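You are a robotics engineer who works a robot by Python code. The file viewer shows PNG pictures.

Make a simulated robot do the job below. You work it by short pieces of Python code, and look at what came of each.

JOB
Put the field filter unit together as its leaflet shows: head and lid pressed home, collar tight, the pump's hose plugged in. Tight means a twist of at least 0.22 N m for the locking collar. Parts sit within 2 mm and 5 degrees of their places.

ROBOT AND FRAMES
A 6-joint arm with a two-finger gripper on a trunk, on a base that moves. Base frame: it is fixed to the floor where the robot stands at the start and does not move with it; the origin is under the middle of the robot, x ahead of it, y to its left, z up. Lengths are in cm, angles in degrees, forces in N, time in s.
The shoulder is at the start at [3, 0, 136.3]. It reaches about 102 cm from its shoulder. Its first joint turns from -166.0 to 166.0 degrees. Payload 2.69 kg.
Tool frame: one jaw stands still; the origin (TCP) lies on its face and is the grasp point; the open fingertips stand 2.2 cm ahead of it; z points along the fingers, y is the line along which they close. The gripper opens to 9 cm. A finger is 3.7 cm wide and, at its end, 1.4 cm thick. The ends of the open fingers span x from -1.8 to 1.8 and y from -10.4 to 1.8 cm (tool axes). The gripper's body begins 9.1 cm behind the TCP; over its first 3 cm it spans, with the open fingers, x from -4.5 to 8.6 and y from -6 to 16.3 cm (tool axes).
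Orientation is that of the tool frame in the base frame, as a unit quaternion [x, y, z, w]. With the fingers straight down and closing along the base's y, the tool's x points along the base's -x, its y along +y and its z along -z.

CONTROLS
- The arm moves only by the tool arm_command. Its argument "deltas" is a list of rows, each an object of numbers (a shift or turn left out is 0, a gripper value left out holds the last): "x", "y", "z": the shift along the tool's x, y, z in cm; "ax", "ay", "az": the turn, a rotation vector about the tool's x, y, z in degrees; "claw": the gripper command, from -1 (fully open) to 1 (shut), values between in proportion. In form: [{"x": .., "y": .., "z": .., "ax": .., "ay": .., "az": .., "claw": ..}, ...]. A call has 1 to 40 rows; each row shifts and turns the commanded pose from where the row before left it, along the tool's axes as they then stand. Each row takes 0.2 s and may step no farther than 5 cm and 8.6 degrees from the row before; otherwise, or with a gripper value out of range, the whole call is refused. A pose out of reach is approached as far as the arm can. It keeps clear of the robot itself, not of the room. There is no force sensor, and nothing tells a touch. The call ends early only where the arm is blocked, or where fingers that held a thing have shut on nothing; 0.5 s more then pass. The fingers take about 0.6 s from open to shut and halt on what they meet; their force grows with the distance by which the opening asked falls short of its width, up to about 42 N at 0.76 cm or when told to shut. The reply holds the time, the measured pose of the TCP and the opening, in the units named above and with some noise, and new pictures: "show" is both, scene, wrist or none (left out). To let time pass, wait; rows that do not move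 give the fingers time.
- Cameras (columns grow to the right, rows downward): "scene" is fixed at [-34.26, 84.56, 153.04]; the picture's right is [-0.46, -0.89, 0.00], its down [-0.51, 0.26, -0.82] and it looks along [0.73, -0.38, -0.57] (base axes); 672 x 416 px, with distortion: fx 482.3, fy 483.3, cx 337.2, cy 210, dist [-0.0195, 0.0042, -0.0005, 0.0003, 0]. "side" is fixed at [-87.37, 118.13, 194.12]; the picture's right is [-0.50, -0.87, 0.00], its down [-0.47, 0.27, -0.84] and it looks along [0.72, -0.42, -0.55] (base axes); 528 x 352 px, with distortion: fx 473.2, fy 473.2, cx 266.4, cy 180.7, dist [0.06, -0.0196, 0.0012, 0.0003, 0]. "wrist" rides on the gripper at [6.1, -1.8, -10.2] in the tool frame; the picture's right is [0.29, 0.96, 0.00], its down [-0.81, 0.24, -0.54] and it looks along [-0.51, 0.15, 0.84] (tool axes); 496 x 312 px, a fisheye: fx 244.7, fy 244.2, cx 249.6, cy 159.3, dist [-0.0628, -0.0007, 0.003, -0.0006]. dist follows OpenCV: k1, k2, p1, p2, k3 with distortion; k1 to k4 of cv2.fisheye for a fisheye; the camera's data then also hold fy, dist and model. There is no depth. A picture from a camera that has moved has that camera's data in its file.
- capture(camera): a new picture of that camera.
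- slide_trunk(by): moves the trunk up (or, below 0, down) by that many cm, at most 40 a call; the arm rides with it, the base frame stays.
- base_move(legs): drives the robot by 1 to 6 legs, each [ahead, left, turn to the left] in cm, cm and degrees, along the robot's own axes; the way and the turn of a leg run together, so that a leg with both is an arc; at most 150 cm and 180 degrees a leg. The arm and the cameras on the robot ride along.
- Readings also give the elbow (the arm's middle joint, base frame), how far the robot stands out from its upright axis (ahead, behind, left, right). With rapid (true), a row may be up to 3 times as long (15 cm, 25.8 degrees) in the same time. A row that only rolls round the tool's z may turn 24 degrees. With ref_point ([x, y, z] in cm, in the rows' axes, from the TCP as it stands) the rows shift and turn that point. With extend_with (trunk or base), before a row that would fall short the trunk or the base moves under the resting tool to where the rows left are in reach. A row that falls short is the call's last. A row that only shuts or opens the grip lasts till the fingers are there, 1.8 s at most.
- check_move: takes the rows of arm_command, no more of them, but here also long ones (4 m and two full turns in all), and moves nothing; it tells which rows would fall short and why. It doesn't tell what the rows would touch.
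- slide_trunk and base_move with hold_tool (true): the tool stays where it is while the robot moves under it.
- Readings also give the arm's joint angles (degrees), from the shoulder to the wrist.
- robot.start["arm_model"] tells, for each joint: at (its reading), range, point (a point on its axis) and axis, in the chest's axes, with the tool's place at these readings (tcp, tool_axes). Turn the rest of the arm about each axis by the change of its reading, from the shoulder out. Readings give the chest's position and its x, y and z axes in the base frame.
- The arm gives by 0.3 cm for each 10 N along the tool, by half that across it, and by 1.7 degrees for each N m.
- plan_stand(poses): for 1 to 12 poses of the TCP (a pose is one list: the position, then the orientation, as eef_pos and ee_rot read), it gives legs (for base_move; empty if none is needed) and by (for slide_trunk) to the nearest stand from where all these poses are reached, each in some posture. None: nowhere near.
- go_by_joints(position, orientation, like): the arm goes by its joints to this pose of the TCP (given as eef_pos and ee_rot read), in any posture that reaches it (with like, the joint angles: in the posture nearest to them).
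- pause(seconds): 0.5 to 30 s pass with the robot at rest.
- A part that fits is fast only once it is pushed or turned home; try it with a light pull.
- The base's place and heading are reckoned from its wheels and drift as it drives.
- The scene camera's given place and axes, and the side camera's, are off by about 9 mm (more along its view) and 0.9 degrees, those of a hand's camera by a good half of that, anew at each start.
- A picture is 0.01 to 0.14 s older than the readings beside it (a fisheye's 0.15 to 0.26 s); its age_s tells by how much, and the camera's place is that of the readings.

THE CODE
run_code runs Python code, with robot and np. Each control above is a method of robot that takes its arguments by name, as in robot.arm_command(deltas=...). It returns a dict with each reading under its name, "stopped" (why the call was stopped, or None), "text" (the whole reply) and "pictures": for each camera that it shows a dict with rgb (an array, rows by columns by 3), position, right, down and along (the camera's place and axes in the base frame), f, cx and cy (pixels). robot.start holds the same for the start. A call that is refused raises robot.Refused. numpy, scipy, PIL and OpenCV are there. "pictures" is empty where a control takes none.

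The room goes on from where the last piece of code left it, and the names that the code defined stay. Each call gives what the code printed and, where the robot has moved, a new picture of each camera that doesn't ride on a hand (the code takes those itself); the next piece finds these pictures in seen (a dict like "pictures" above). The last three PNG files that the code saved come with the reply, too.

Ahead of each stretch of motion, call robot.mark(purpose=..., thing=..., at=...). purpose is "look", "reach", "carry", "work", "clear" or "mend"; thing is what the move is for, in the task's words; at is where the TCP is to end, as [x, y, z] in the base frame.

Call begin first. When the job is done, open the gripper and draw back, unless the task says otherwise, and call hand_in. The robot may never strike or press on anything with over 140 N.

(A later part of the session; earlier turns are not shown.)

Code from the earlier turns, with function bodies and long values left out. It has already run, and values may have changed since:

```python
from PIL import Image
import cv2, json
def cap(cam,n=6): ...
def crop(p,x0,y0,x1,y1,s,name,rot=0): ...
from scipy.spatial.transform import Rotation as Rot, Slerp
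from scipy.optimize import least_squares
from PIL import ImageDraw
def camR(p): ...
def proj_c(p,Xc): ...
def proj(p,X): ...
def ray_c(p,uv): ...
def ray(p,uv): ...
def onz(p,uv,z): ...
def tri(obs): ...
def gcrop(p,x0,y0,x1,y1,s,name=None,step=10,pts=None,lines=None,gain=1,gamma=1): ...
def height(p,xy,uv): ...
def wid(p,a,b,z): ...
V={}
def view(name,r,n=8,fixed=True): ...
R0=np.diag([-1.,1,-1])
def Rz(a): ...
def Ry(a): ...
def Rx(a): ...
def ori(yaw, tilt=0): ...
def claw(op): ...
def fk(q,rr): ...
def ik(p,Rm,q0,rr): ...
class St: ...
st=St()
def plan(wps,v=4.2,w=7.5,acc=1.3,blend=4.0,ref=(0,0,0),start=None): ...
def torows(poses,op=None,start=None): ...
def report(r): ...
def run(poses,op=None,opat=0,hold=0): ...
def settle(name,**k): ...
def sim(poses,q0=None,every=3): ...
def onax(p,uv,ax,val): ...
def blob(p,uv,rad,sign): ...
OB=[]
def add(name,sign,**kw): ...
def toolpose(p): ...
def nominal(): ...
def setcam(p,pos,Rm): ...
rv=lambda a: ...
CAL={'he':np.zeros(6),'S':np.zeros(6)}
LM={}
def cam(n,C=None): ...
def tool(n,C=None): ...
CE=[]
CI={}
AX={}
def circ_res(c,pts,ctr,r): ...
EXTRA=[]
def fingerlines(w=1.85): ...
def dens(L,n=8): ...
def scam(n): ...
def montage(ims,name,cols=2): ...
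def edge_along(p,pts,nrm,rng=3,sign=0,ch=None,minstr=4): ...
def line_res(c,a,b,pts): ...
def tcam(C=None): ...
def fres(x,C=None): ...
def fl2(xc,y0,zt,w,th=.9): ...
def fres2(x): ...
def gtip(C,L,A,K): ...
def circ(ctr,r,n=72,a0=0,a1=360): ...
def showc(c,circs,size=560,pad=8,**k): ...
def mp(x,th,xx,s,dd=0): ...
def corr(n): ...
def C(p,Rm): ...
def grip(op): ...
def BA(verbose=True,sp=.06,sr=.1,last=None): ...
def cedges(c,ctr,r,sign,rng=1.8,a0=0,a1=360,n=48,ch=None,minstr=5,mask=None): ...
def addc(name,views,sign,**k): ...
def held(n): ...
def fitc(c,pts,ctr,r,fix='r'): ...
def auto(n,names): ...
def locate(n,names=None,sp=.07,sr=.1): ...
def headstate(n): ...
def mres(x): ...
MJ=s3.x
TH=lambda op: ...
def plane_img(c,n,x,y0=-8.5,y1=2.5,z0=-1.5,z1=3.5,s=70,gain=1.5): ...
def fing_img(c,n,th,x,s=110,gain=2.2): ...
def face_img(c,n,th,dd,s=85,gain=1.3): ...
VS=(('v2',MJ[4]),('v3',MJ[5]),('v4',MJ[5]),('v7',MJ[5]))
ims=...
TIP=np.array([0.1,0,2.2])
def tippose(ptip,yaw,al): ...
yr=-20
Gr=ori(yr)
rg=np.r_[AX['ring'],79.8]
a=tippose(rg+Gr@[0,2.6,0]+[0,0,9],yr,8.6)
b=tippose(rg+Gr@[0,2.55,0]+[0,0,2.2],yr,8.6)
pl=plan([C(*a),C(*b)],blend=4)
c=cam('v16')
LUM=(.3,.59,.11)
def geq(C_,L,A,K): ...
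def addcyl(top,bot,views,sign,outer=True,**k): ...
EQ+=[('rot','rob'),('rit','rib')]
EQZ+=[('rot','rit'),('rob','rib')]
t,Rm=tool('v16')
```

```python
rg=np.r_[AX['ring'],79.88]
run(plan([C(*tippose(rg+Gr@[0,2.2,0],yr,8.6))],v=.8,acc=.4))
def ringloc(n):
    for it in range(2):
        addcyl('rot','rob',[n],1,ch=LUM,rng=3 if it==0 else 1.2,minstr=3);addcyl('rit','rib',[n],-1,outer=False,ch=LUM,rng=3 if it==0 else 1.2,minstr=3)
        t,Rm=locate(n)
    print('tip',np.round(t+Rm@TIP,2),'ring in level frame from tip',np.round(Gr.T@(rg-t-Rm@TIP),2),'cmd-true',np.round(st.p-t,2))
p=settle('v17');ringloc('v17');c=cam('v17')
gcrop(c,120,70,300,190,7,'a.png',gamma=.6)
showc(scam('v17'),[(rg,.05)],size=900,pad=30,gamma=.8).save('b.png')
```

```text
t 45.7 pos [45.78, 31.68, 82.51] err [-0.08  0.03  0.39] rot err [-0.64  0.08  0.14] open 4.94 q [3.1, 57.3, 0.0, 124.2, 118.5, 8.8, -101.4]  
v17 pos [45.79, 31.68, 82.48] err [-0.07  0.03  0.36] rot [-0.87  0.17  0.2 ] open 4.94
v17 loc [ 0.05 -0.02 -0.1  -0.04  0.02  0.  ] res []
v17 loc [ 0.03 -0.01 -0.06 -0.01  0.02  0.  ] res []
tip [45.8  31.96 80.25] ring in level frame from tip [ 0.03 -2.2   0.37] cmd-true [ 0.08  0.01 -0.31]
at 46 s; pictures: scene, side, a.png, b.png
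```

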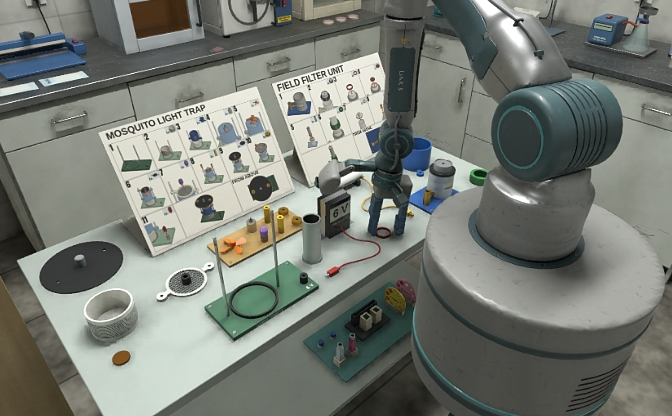

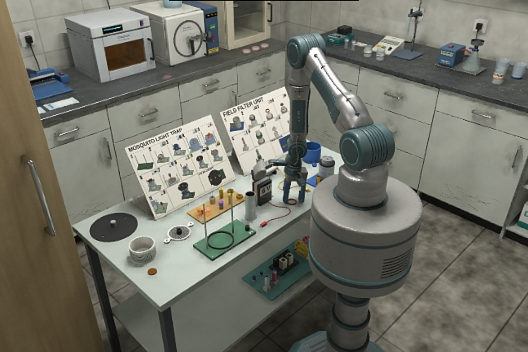

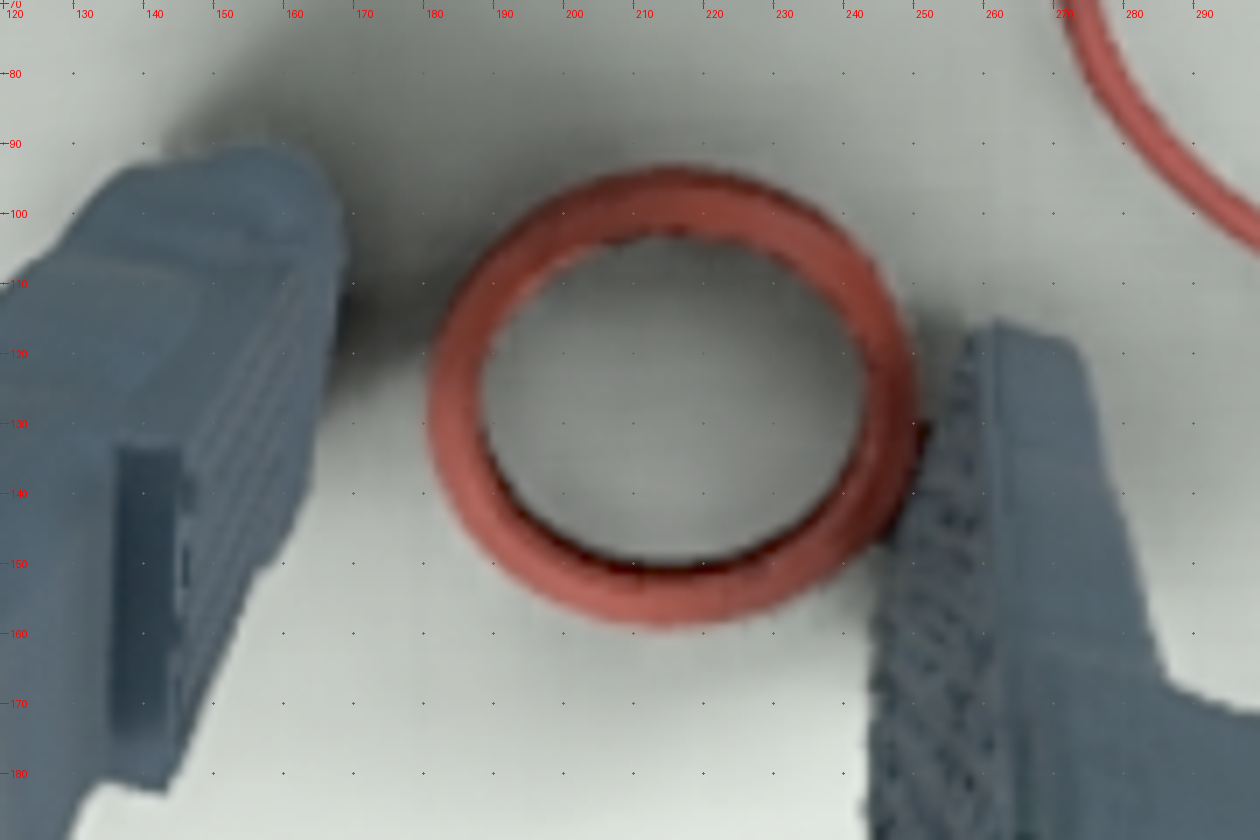

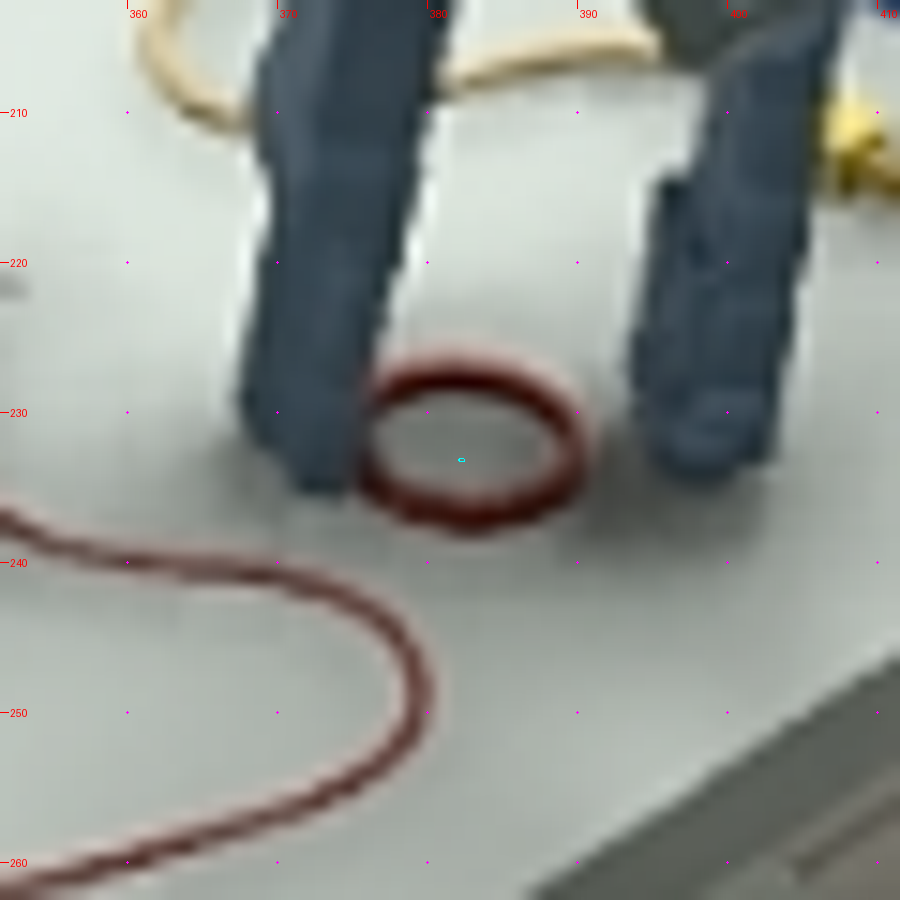

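```python
run(plan([C(*tippose(rg+Gr@[0,2.22,0],yr,6.0))],v=.8,acc=.6),op=4.55)
p=settle('v18');ringloc('v18');c=cam('v18');t,Rm=tool('v18');print('tilt',np.degrees(Rot.from_matrix(Gr.T@Rm).as_rotvec()))
rz=lambda z:np.r_[AX['ring'],z]
gcrop(c,150,80,280,170,10,'a.png',gamma=.6,lines=[proj(c,circ(rz(80.35),2.07)),proj(c,circ(rz(79.94),2.07))])
showc(scam('v18'),[(rg,.05)],size=900,pad=30,gamma=.8).save('b.png')
```

```text
t 46.9 pos [45.69, 31.72, 82.38] err [-0.21 -0.04  0.25] rot err [-0.03  0.08  0.41] open 4.63 q [1.9, 57.4, 0.0, 123.7, 118.0, 6.6, -99.7]  
v18 pos [45.69, 31.72, 82.38] err [-0.21 -0.04  0.25] rot [-0.08  0.13  0.25] open 4.63
v18 loc [ 0.09 -0.01 -0.13 -0.02 -0.    0.01] res []
v18 loc [ 0.07  0.   -0.1  -0.01  0.02  0.  ] res []
tip [45.76 31.93 80.05] ring in level frame from tip [ 0.   -2.17  0.17] cmd-true [ 0.12  0.09 -0.1 ]
tilt [-6.1007  0.1812 -0.2029]
at 47 s; pictures: scene, side, a.png, b.png
```

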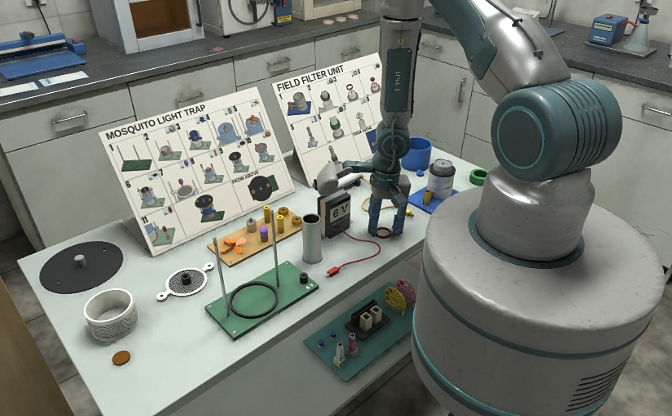

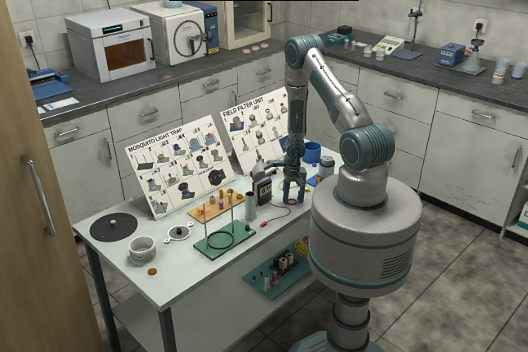

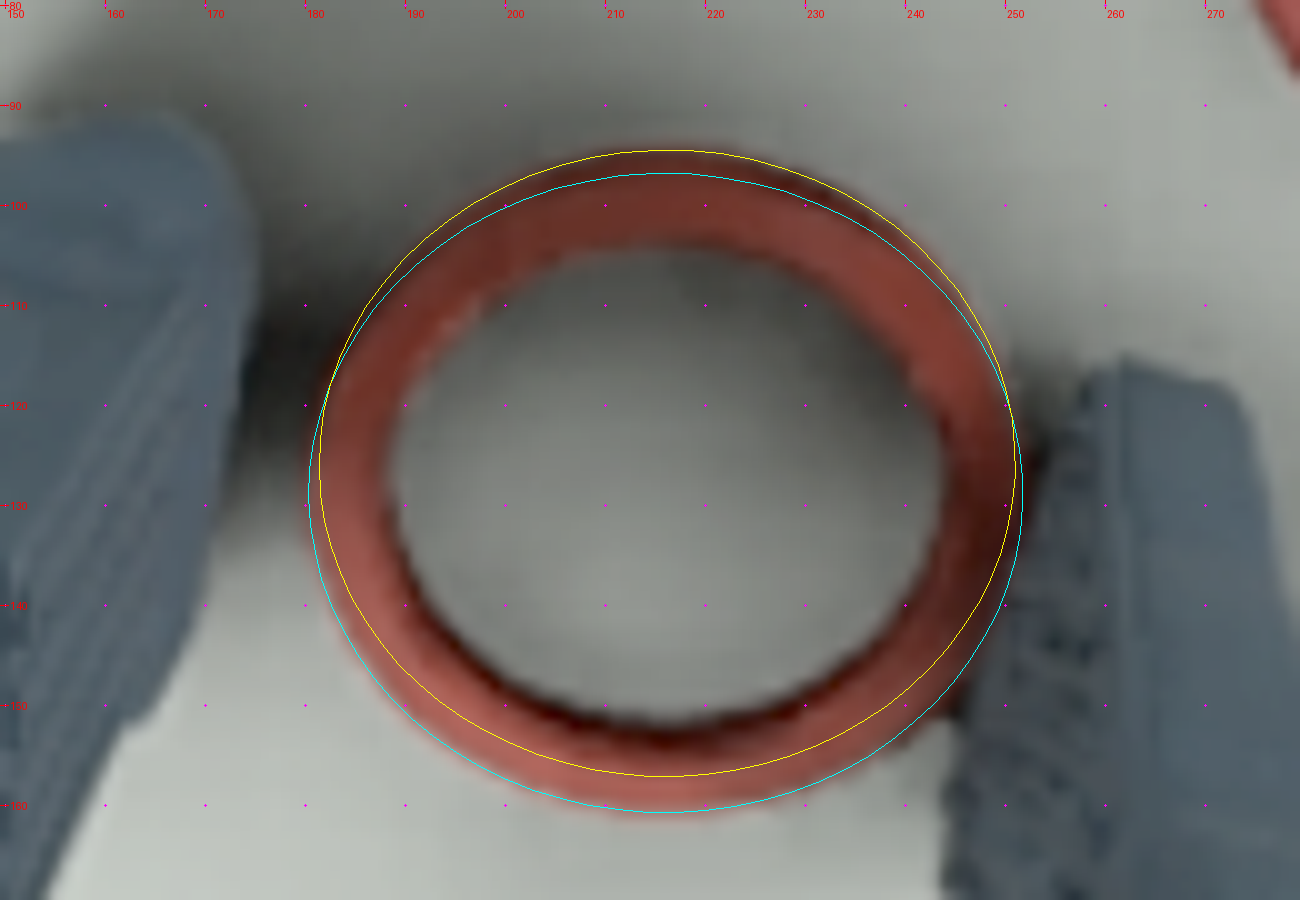

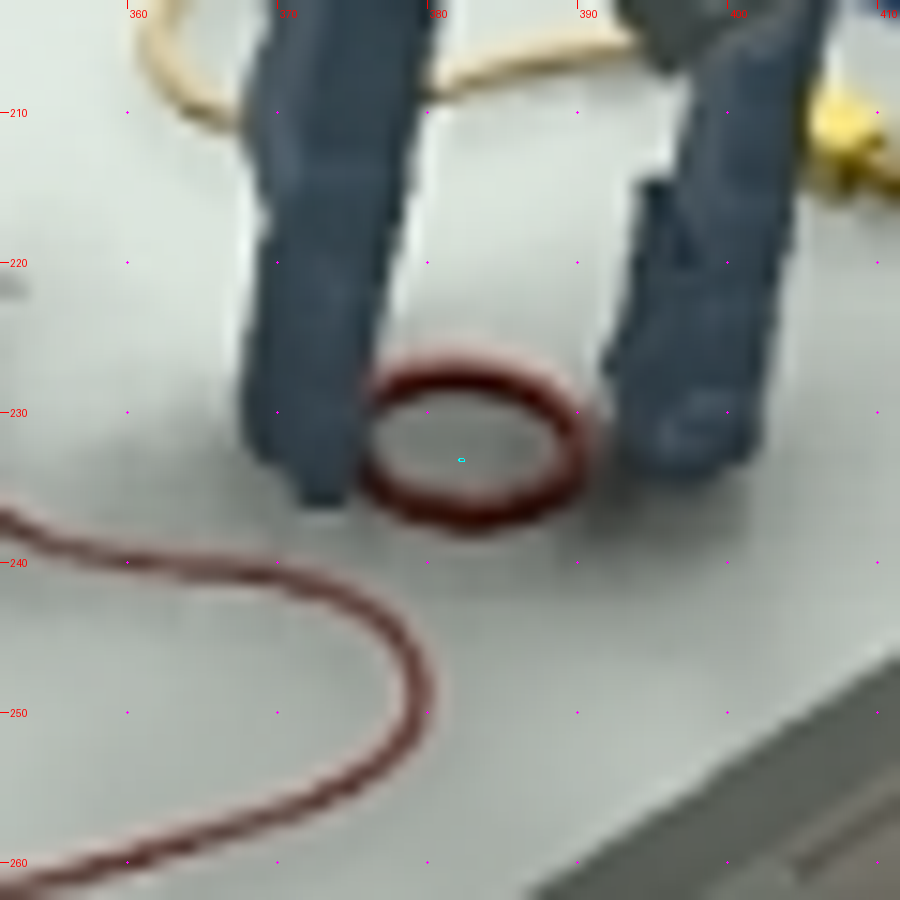

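```python
grip(3.7)
p=settle('v19');CAL['v19']=CAL['v18'].copy();V['v19']['tp']=V['v18']['tp'];c=cam('v19')
gcrop(c,150,80,280,170,10,'a.png',gamma=.6,lines=[proj(c,circ(rz(80.35),2.07)),proj(c,circ(rz(79.94),2.07))])
showc(scam('v19'),[(rg,.05)],size=900,pad=30,gamma=.8).save('b.png')
```

```text
t 48.2 pos [45.74, 31.85, 82.55] err [-0.16  0.09  0.42] rot err [-0.86 -0.    0.39] open 3.78 q [1.4, 57.1, 0.0, 124.0, 123.0, 6.0, -104.3]  
v19 pos [45.74, 31.86, 82.57] err [-0.16  0.1   0.44] rot [-0.88 -0.08  0.29] open 3.78
at 49 s; pictures: scene, side, a.png, b.png
```

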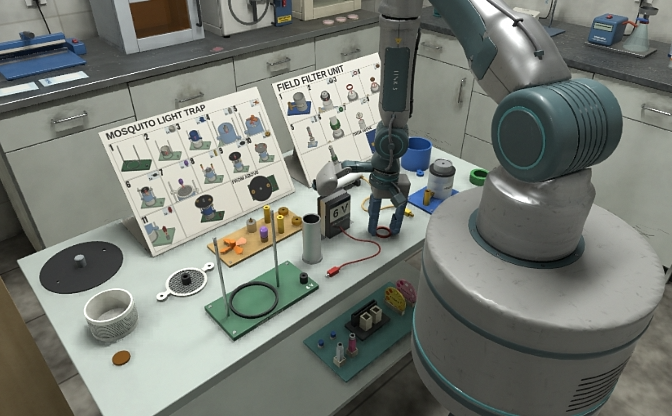

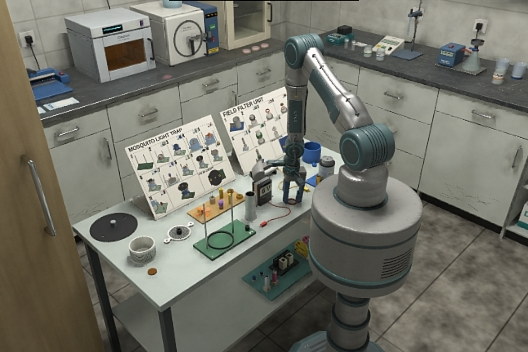

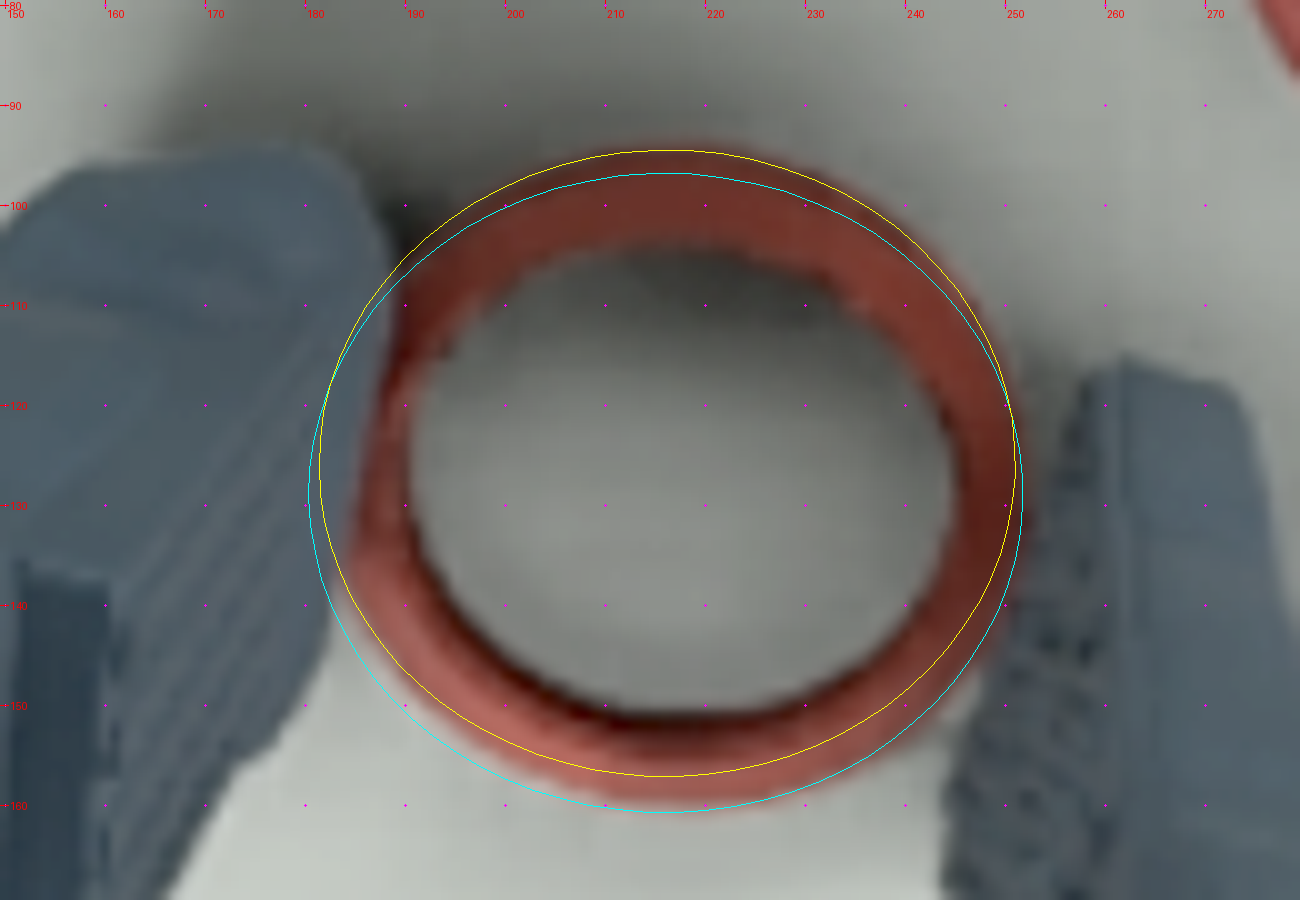

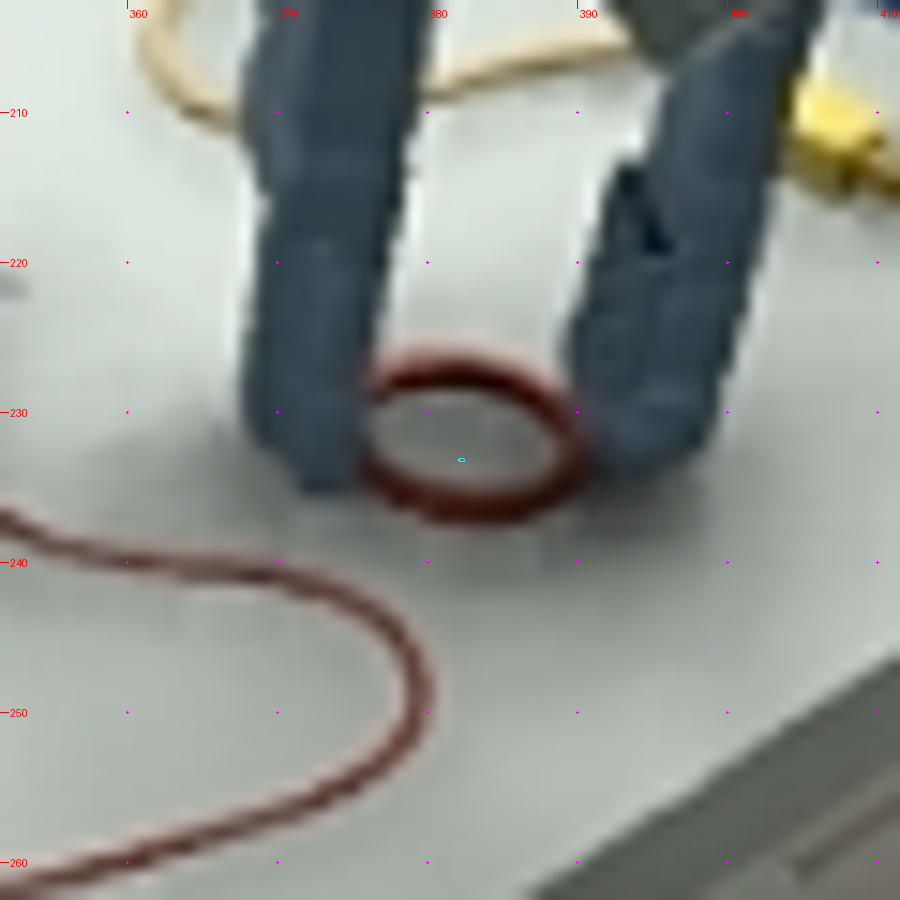

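```python
def gray(n): return np.clip(V[n]['f32']@np.array(LUM),0,255).astype(np.uint8)
GM=np.full((312,496),255,np.uint8)
cv2.fillPoly(GM,[np.array([[0,240],[25,235],[30,190],[60,120],[95,80],[200,75],[285,100],[295,160],[325,170],[355,290],[345,312],[0,312]])],0)
yy,xx=np.mgrid[:312,:496];GM[np.hypot(xx-249.6,yy-159.3)>238]=0
def relposes(ref,others,fixed=(),mask=None,show=False):
    g0=gray(ref);pts=cv2.goodFeaturesToTrack(g0,150,.02,6,mask=GM if mask is None else mask,blockSize=5).reshape(-1,2);ok=np.ones(len(pts),bool);tr={}
    for n in others:
        q,s_,e=cv2.calcOpticalFlowPyrLK(g0,gray(n),pts,None,winSize=(11,11),maxLevel=3);b,s2,_=cv2.calcOpticalFlowPyrLK(gray(n),g0,q,None,winSize=(11,11),maxLevel=3)
        ok&=(s_.ravel()>0)&(np.linalg.norm(b-pts,axis=1)<.4);tr[n]=q
    pts=pts[ok];tr={n:q[ok] for n,q in tr.items()};c0=cam(ref);vv=ray(c0,pts);N=len(pts)
    def f(x):
        X=c0['position']+vv/(np.abs(x[-N:,None])/20+1e-4);res=[(x[-N:]-1)*.3]
        for i,n in enumerate(others):
            C_=dict(CAL);C_[n]=x[6*i:6*i+6];res.append(((proj(cam(n,C_),X)-tr[n])/(.5 if n in fixed else .15)).ravel())
            res.append((C_[n]-CAL.get(n,np.zeros(6)))/([.02]*3+[.1]*3 if n in fixed else [.3]*3+[1]*3))
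        return np.concatenate(res)
    s=least_squares(f,np.r_[np.concatenate([CAL.get(n,np.zeros(6)) for n in others]),np.ones(N)],loss='soft_l1',max_nfev=30)
    for i,n in enumerate(others):CAL[n]=s.x[6*i:6*i+6]
    print('points',N,'median res',np.median(abs(s.fun)))
V['v19']['tp']=toolpose(V['v19'])
relposes('v18',['v16','v17','v19'],fixed=['v16'])
def ring3d(n,x0,ro=2.07,ri=1.632,h=.405,mask=None,rng=2.5):
    """pose of a held flat ring in the tool frame: centre of its top, tilt about x and y"""
    c0=held(n);x=np.array(x0,float)
    def fr(x):
        Rr=rv([x[3],x[4],0])@R0;return setcam(c0,Rr.T@(c0['position']-x[:3]),Rr.T@camR(c0))
    for it in range(3):
        c=fr(x);d=c['position'][:2];az=np.degrees(np.arctan2(d[1],d[0]));E=[]
        for r_,sg,zn,zf in ((ro,1,-h,0),(ri,-1,0,-h)):
            if not r_:continue
            hw=np.degrees(np.arccos(r_/np.linalg.norm(d)))
            for z,a0,a1 in ((zn,az-hw+4,az+hw-4),(zf,az+hw+4,az+356-hw)):
                e=cedges(c,np.array([0,0,z]),r_,sg,rng if it==0 else 1.2,a0,a1,int((a1-a0)/4),LUM,4,mask)
                if len(e):E.append((e,z,r_,sg))
        s=least_squares(lambda x:np.concatenate([circ_res(fr(x),e,np.array([0,0,z]),r_+sg*x[5]) for e,z,r_,sg in E]+[[x[5]*10]]),np.r_[x[:5],0],loss='soft_l1',f_scale=.2);x=s.x
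    c=fr(x);print(n,'ring',np.round(x,2),'+-',np.round(np.sqrt(np.diag(np.linalg.inv(s.jac.T@s.jac)))*.4,2),'rms %.2f'%np.std(s.fun),len(s.fun));return x,c,E
for n,op in (('v16',4.94),('v17',4.94),('v18',4.63),('v19',3.78)):
    t,Rm=tool(n);al=np.degrees(Rot.from_matrix(Gr.T@Rm).as_rotvec())
    cc=t+Rm@mp(MJ,TH(op),0,9.5,-.42)
    print(n,'tilt',np.round(al,2),'fixed tip',np.round(Gr.T@(t+Rm@TIP-rz(79.94)),2),'moving centre',np.round(Gr.T@(cc-rz(79.94)),2),'ring top in tool',np.round(Rm.T@(rz(80.35)-t),2))
    x,c,E=ring3d(n,np.r_[Rm.T@(rz(80.35)-t),-al[0],0],mask=(lambda u,v:not(u<191 and v<142) and not(u>246 and 120<v<152)))
```

```text
points 60 median res 0.3160033844187259
v16 tilt [-8.46  0.06 -0.12] fixed tip [-0.09  2.49 -1.94] moving centre [-0.21 -3.21 -2.13] ring top in tool [ 0.2  -2.69  3.35]
v16 ring [ 0.21 -2.69  3.35  7.43 -0.61  0.01] +- [0.03 0.01 0.08 0.71 1.   0.  ] rms 0.25 121
v17 tilt [-7.92 -0.07 -0.17] fixed tip [-0.01  2.2  -0.3 ] moving centre [-0.13 -3.5  -0.55] ring top in tool [ 0.12 -2.17  1.79]
v17 ring [ 0.14 -2.19  1.77  6.05  0.07  0.01] +- [0.03 0.01 0.07 0.64 0.91 0.  ] rms 0.40 118
v18 tilt [-6.1   0.18 -0.2 ] fixed tip [-0.    2.17 -0.11] moving centre [-0.12 -3.21 -0.54] ring top in tool [ 0.11 -2.12  1.67]
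v18 ring [ 0.11 -2.13  1.7   5.25 -0.97  0.01] +- [0.02 0.01 0.05 0.62 0.78 0.  ] rms 0.25 105
v19 tilt [-5.37 -0.17 -0.26] fixed tip [ 0.04  2.14 -0.34] moving centre [-0.08 -2.39 -0.9 ] ring top in tool [ 0.07 -2.13  1.93]
v19 ring [ 0.12 -2.1   1.75  0.86  0.69  0.01] +- [0.02 0.01 0.06 0.55 0.82 0.  ] rms 0.24 112
at 49 s; pictures: none, as the robot has not moved
```

```python
robot.mark(purpose='carry',thing='red sealing ring',at=[53.5,9.0,92.6])
run(plan([(st.p+[0,0,1.0],st.R)],v=.4,acc=.3))
p=settle('v20');c=cam('v20')
mk=lambda u,v:not(u<191 and v<142) and not(u>246 and 120<v<152)
x,cc,E=ring3d('v20',[.12,-2.1,1.75,1,0],mask=mk)
gcrop(c,150,80,280,170,10,'a.png',gamma=.6,lines=[proj(cc,circ([0,0,0],2.07))])
showc(scam('v20'),[(rg,.05)],size=900,pad=30,gamma=.8).save('b.png')
```

```text
t 50.1 pos [45.78, 31.86, 83.24] err [-0.12  0.1   0.11] rot err [-0.32 -0.21  0.28] open 3.7 q [1.6, 56.0, 0.0, 124.5, 117.1, 6.3, -98.5]  
v20 pos [45.75, 31.84, 83.29] err [-0.15  0.08  0.16] rot [-0.27 -0.2   0.15] open 3.7
v20 ring [  0.27  -2.21   1.63 -10.02   1.94  -0.01] +- [0.06 0.01 0.12 1.28 1.98 0.01] rms 0.51 38
at 51 s; pictures: scene, side, a.png, b.png
```

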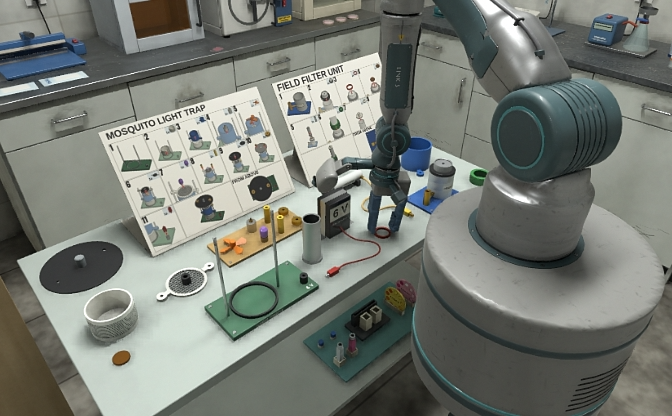

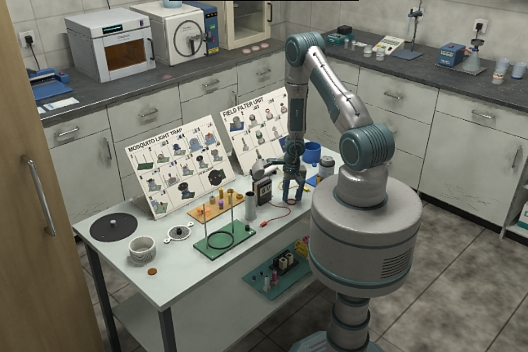

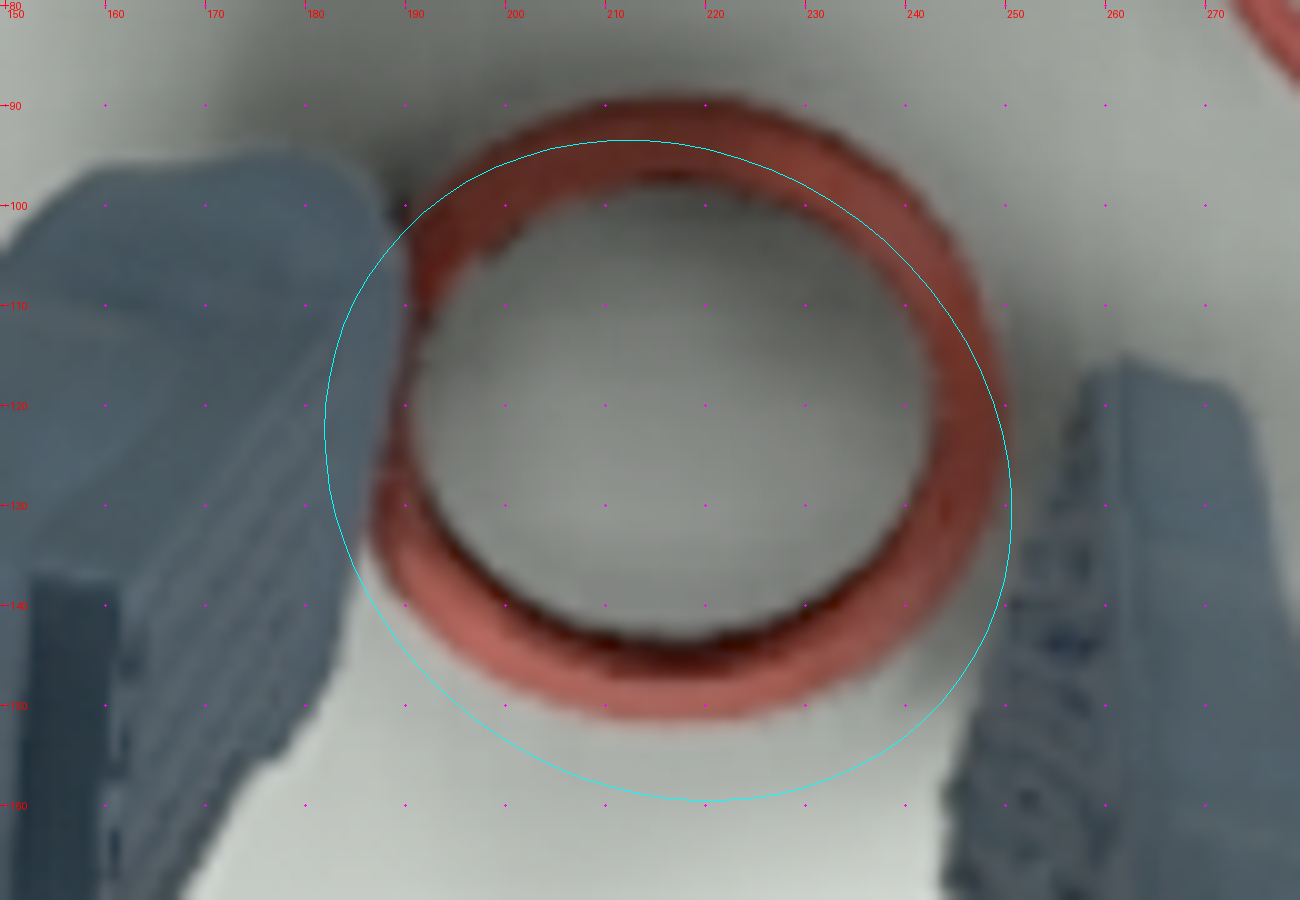

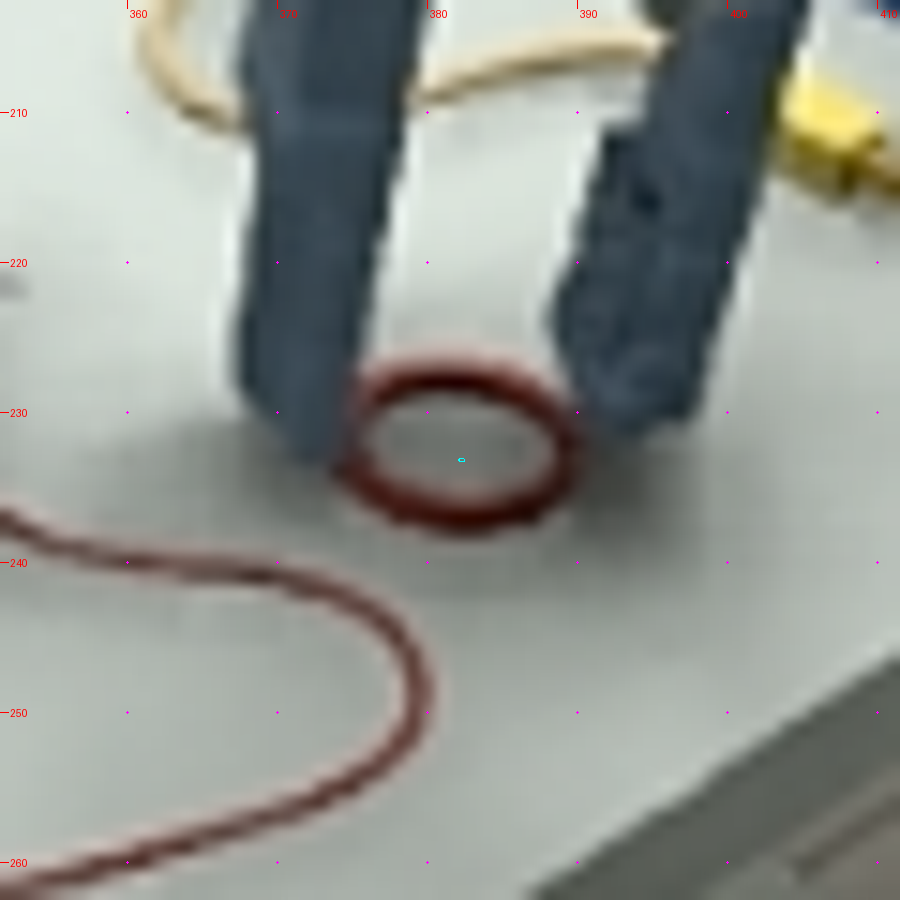

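```python
def support(c,n,th,s_guess,xs=np.linspace(-.7,.7,8)):
    t,Rm=tool(n);a=np.radians(th);u=np.array([0,-np.sin(a),np.cos(a)]);nn=np.array([0,np.cos(a),np.sin(a)]);O=mp(MJ,th,0,0)
    q=proj(c,t+np.array([mp(MJ,th,x,s_guess) for x in xs])@Rm.T);T=q[-1]-q[0];T/=np.linalg.norm(T);N=np.array([T[1],-T[0]])
    o=proj(c,t+Rm@mp(MJ,th,xs[0],s_guess+.3,.3))[0]-q[0];N*=np.sign(N@o)
    e,ok=edge_along(c,q,np.tile(N,(len(q),1)),2.5,1,LUM);v=ray(c,e[ok])@Rm;pc=Rm.T@(c['position']-t)-O
    sl=-(v@nn)/(v@u);d95=pc@nn-sl*(9.5-pc@u);return np.median(sl),np.median(d95),np.std(d95),ok.sum()
SL=[]
for n,op,sg in (('v2',9.03,14),('v5',7.01,11.2),('v6',7.01,11.2),('v15',5.58,10.6),('v17',4.94,10.5),('v16',4.94,10.5)):
    r_=support(cam(n),n,TH(op),sg,np.linspace(-1.2,0,8)-(sg-10)*.45);SL.append(r_);print('wrist',n,np.round(r_,3))
for n,op,sg in (('v2',9.03,9.9),('v3',7.01,9.9),('v4',7.01,9.9),('v6',7.01,10.2),('v7',7.01,10.2)):
    r_=support(scam(n),n,TH(op),sg,np.linspace(-.8,.3,8));SL.append(r_);print('scene',n,np.round(r_,3))
def tofing(P,op):
    a=np.radians(TH(op));d=np.array(P)-mp(MJ,TH(op),0,0);return d@[0,np.cos(a),np.sin(a)],d@[0,-np.sin(a),np.cos(a)]
print('ring edge',tofing([0,-2.1-2.07,1.685],3.78))
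import matplotlib;matplotlib.use('Agg');import matplotlib.pyplot as plt
plt.figure(figsize=(8,8));ss=np.linspace(8,10.5,2)
for sl,d,_,_ in SL:plt.plot(d-sl*(ss-9.5),ss)
plt.plot(*tofing([0,-4.17,1.685],3.78),'ro');plt.plot([-1.5,.5],[10.05-.11,10.05+.1],'k');plt.plot([-1.5,.5],[9.65-.11,9.65+.1],'r');plt.gca().invert_yaxis();plt.axis('equal');plt.grid();plt.savefig('a.png')
```

```text
wrist v2 [0.023 0.228 0.003 8.   ]
wrist v5 [0.09  0.206 0.019 8.   ]
wrist v6 [0.09  0.208 0.006 8.   ]
wrist v15 [0.133 0.195 0.011 8.   ]
wrist v17 [0.152 0.179 0.035 4.   ]
wrist v16 [0.152 0.174 0.033 7.   ]
scene v2 [0.548 0.171 0.025 8.   ]
scene v3 [0.862 0.412 0.027 8.   ]
scene v4 [0.661 0.29  0.016 8.   ]
scene v6 [0.253 0.205 0.014 8.   ]
scene v7 [0.254 0.164 0.02  8.   ]
ring edge (np.float64(-0.14437798038957408), np.float64(9.976734137417846))
Traceback (most recent call last):
  File "code40", line 16, in <module>
    import matplotlib;matplotlib.use('Agg');import matplotlib.pyplot as plt
    ^^^^^^^^^^^^^^^^^
ModuleNotFoundError: No module named 'matplotlib'
at 51 s; pictures: none, as the robot has not moved
```

```python
relposes('v18',['v16','v20'],fixed=['v16'])
t,Rm=tool('v20');al=np.degrees(Rot.from_matrix(Gr.T@Rm).as_rotvec())
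def flatring(n,xy0,z=80.35,ro=2.07,ri=1.632,h=.405,mask=None,rng=3):
    c=cam(n);xy=np.array(xy0,float)
    for it in range(3):
        d=c['position'][:2]-xy;az=np.degrees(np.arctan2(d[1],d[0]));E=[]
        for r_,sg,zn,zf in ((ro,1,-h,0),(ri,-1,0,-h)):
            if not r_:continue
            hw=np.degrees(np.arccos(min(1,r_/np.linalg.norm(d))))
            for dz,a0,a1 in ((zn,az-hw+4,az+hw-4),(zf,az+hw+4,az+356-hw)):
                if a1-a0<10:continue
                e=cedges(c,np.r_[xy,z+dz],r_,sg,rng if it==0 else 1.2,a0,a1,int((a1-a0)/4),LUM,4,mask)
                if len(e):E.append((e,z+dz,r_))
        s=least_squares(lambda x:np.concatenate([circ_res(c,e,np.r_[x,zz],r_) for e,zz,r_ in E]),xy,loss='soft_l1',f_scale=.2);xy=s.x
    print(n,'flat',np.round(xy,2),'rms %.2f'%np.std(s.fun),len(s.fun));return xy
g0=onz(cam('v20'),(216.5,121.5),80.25)[:2];rxy=flatring('v20',g0,mask=lambda u,v:not(u<193 and v<140))
x,cc,E=ring3d('v20',np.r_[Rm.T@(np.r_[rxy,80.35]-t),6,0],mask=lambda u,v:not(u<193 and v<140));print(Rm.T@(np.r_[rxy,80.35]-t),al,t+Rm@TIP)
corr('v20')
tg=tippose(np.r_[rxy,79.94-.03]+Gr@[0,2.07+.09,0],yr,6.8)
robot.mark(purpose='mend',thing='red sealing ring',at=tg[0].tolist())
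a=C(*tg);run([(np.r_[a[0][:2],st.p[2]-.05],a[1])]+plan([a],v=.35,acc=.3,start=(np.r_[a[0][:2],st.p[2]-.05],a[1])),op=4.2)
p=settle('v21');relposes('v18',['v16','v21'],fixed=['v16']);c=cam('v21');rxy2=flatring('v21',rxy,mask=mk)
def tips(n,xy,z0=79.94,G=None):
    G=Gr if G is None else G;t,Rm=tool(n);op=V[n]['r']['opening'];o=np.r_[xy,z0]
    print(n,'tilt',np.round(np.degrees(Rot.from_matrix(G.T@Rm).as_rotvec()),2),'fixed tip',np.round(G.T@(t+Rm@TIP-o),2),'moving centre',np.round(G.T@(t+Rm@mp(MJ,TH(op),0.1,9.15,-.63)-o),2),'cmd-true',np.round(st.p-t,2))
tips('v17',AX['ring']);tips('v18',AX['ring']);tips('v21',rxy2)
gcrop(c,150,80,280,170,10,'a.png',gamma=.6)
```

```text
points 59 median res 0.2129243768534934
v20 flat [45.06 30.05] rms 0.32 134
v20 ring [ 0.13 -2.22  2.65  5.4   0.26  0.01] +- [0.02 0.01 0.06 0.56 0.71 0.  ] rms 0.27 138
[ 0.1357 -2.2181  2.6618] [-5.9607  0.0031 -0.2124] [45.8259 32.0698 81.0397]
cmd-true [ 0.06 -0.06 -0.09] [ 0.25 -0.01 -0.34]
t 52.0 pos [45.66, 31.87, 82.31] err [-0.2   0.12  0.31] rot err [-0.58 -0.24  0.13] open 4.15 q [2.0, 57.5, 0.0, 124.1, 123.5, 7.4, -104.8]  
v21 pos [45.66, 31.87, 82.29] err [-0.2   0.12  0.29] rot [-0.78 -0.1  -0.06] open 4.1
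points 60 median res 0.264889107490319
v21 flat [45.03 30.03] rms 0.32 114
v17 tilt [-7.92 -0.07 -0.17] fixed tip [-0.01  2.2  -0.3 ] moving centre [-0.03 -3.72 -0.89] cmd-true [ 0.1   0.1  -0.42]
v18 tilt [-6.1   0.18 -0.2 ] fixed tip [-0.    2.17 -0.11] moving centre [-0.03 -3.44 -0.88] cmd-true [ 0.08  0.07 -0.23]
v21 tilt [-6.46 -0.17  0.27] fixed tip [ 0.04  2.15 -0.1 ] moving centre [ 0.06 -2.95 -0.87] cmd-true [ 0.13 -0.05 -0.23]
at 53 s; pictures: scene, side, a.png
```

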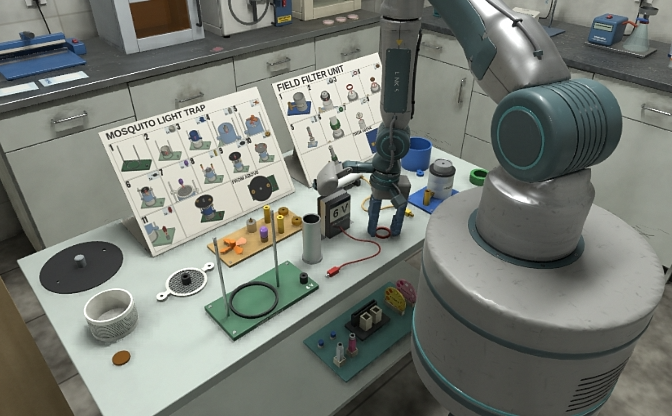

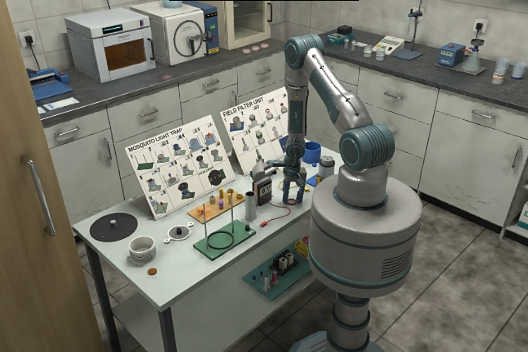

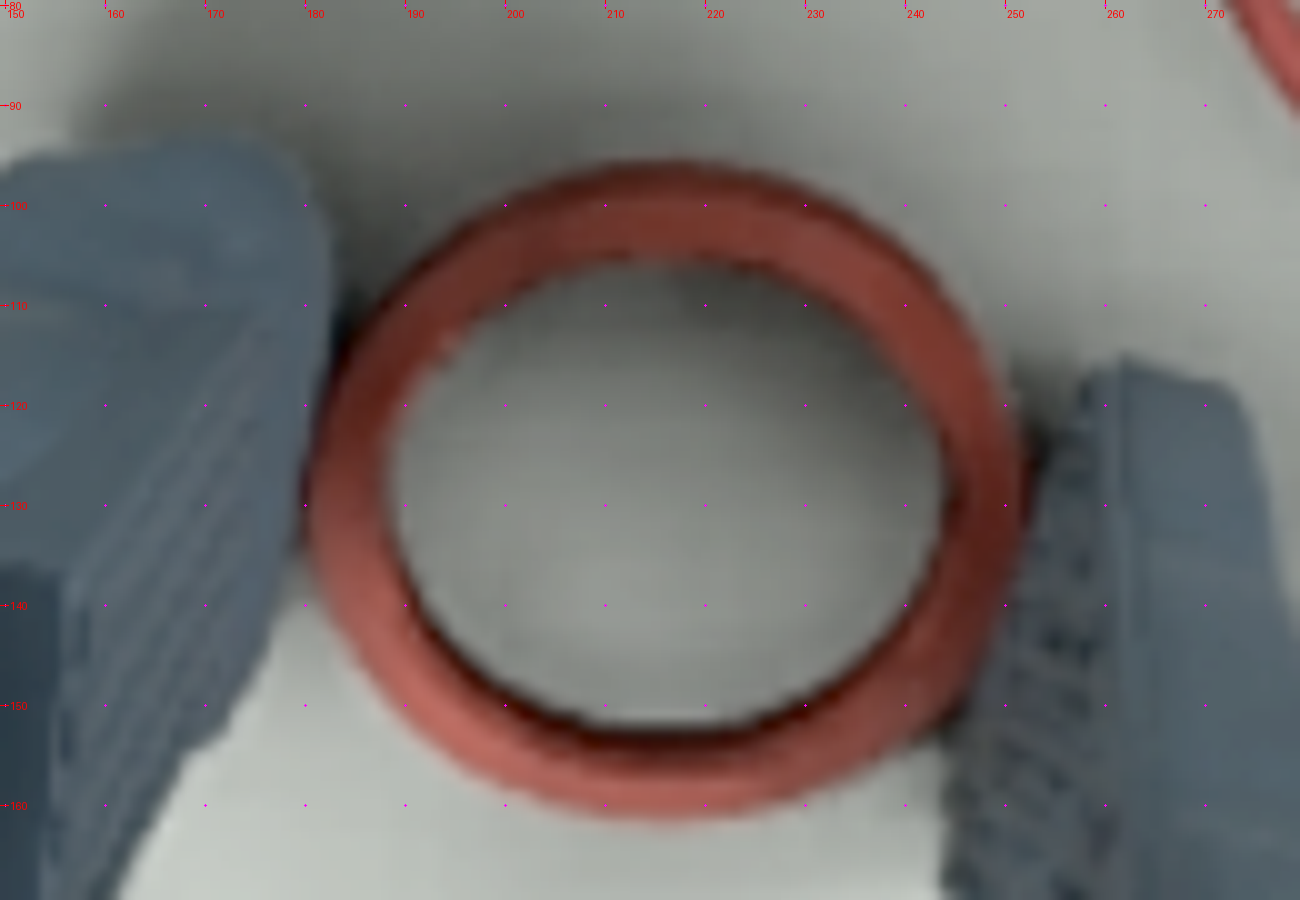

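```python
grip(3.75)
p=settle('v22');relposes('v18',['v16','v22'],fixed=['v16']);c=cam('v22');tips('v22',rxy2)
x,cc,E=ring3d('v21',[.1,-2.1,1.67,5,0],mask=mk);x,cc,E=ring3d('v22',[.1,-2.1,1.67,5,0],mask=mk)
gcrop(c,150,80,280,170,10,'a.png',gamma=.6)
```

```text
t 53.2 pos [45.61, 31.78, 82.33] err [-0.25  0.03  0.33] rot err [-0.89 -0.05 -0.1 ] open 3.86 q [1.9, 57.4, 0.0, 124.0, 123.6, 6.9, -104.8]  
v22 pos [45.61, 31.78, 82.32] err [-0.25  0.03  0.32] rot [-0.91  0.02 -0.05] open 3.86
points 60 median res 0.296844070824896
v22 tilt [-6.18 -0.12  0.28] fixed tip [ 0.05  2.01 -0.14] moving centre [ 0.07 -2.85 -0.95] cmd-true [ 0.18  0.07 -0.27]
v21 ring [ 0.04 -2.1   1.67  6.32 -0.04  0.01] +- [0.02 0.01 0.05 0.54 0.7  0.  ] rms 0.26 115
v22 ring [ 0.06 -2.06  1.63  4.7   0.68  0.01] +- [0.02 0.01 0.05 0.49 0.72 0.  ] rms 0.27 120
at 54 s; pictures: scene, side, a.png
```

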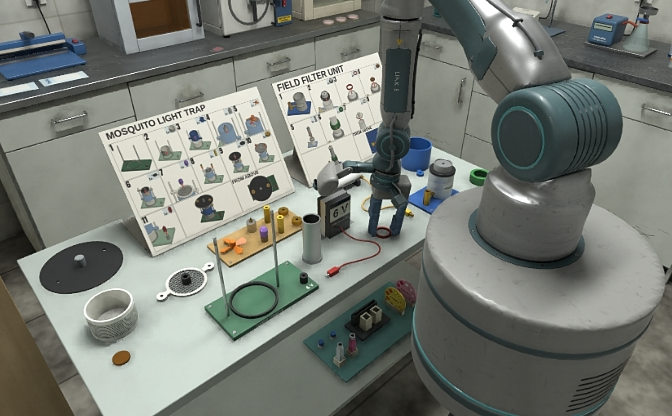

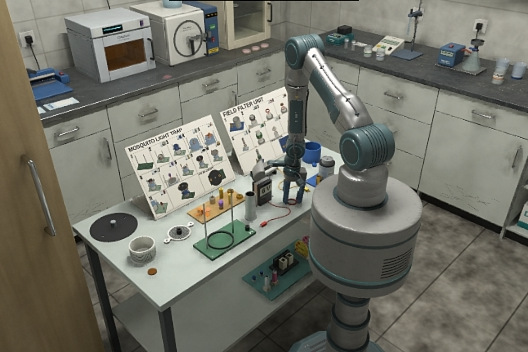

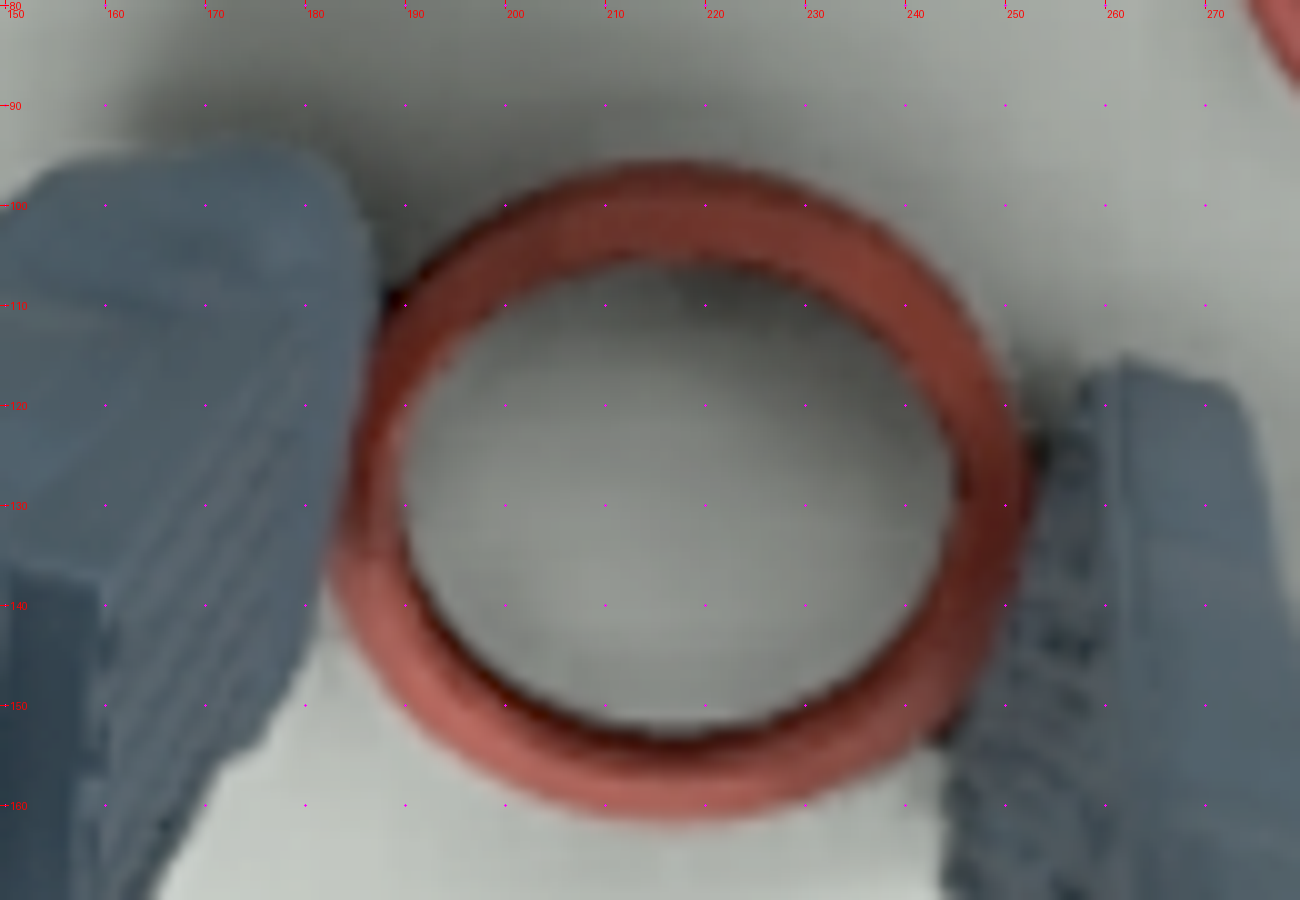

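```python
robot.mark(purpose='carry',thing='red sealing ring',at=[53.5,9.0,92.6])
run(plan([(st.p+[0,0,1.2],st.R)],v=.4,acc=.3))
p=settle('v23');c=cam('v23')
x,cc,E=ring3d('v23',[.06,-2.06,1.63,4,0],mask=mk)
gcrop(c,150,80,280,170,10,'a.png',gamma=.6,lines=[proj(cc,circ([0,0,0],2.07))])
showc(scam('v23'),[(rg,.05)],size=900,pad=30,gamma=.8).save('b.png')
```

```text
t 55.2 pos [45.71, 31.84, 83.37] err [-0.15  0.09  0.17] rot err [-0.24 -0.29  0.02] open 3.74 q [2.0, 55.8, 0.0, 124.8, 117.0, 7.3, -98.4]  
v23 pos [45.71, 31.85, 83.38] err [-0.15  0.1   0.18] rot [-0.23 -0.24 -0.04] open 3.74
v23 ring [-0.22 -2.03  2.34  9.7  -7.23  0.02] +- [0.05 0.02 0.12 2.77 2.09 0.02] rms 0.53 33
at 56 s; pictures: scene, side, a.png, b.png
```

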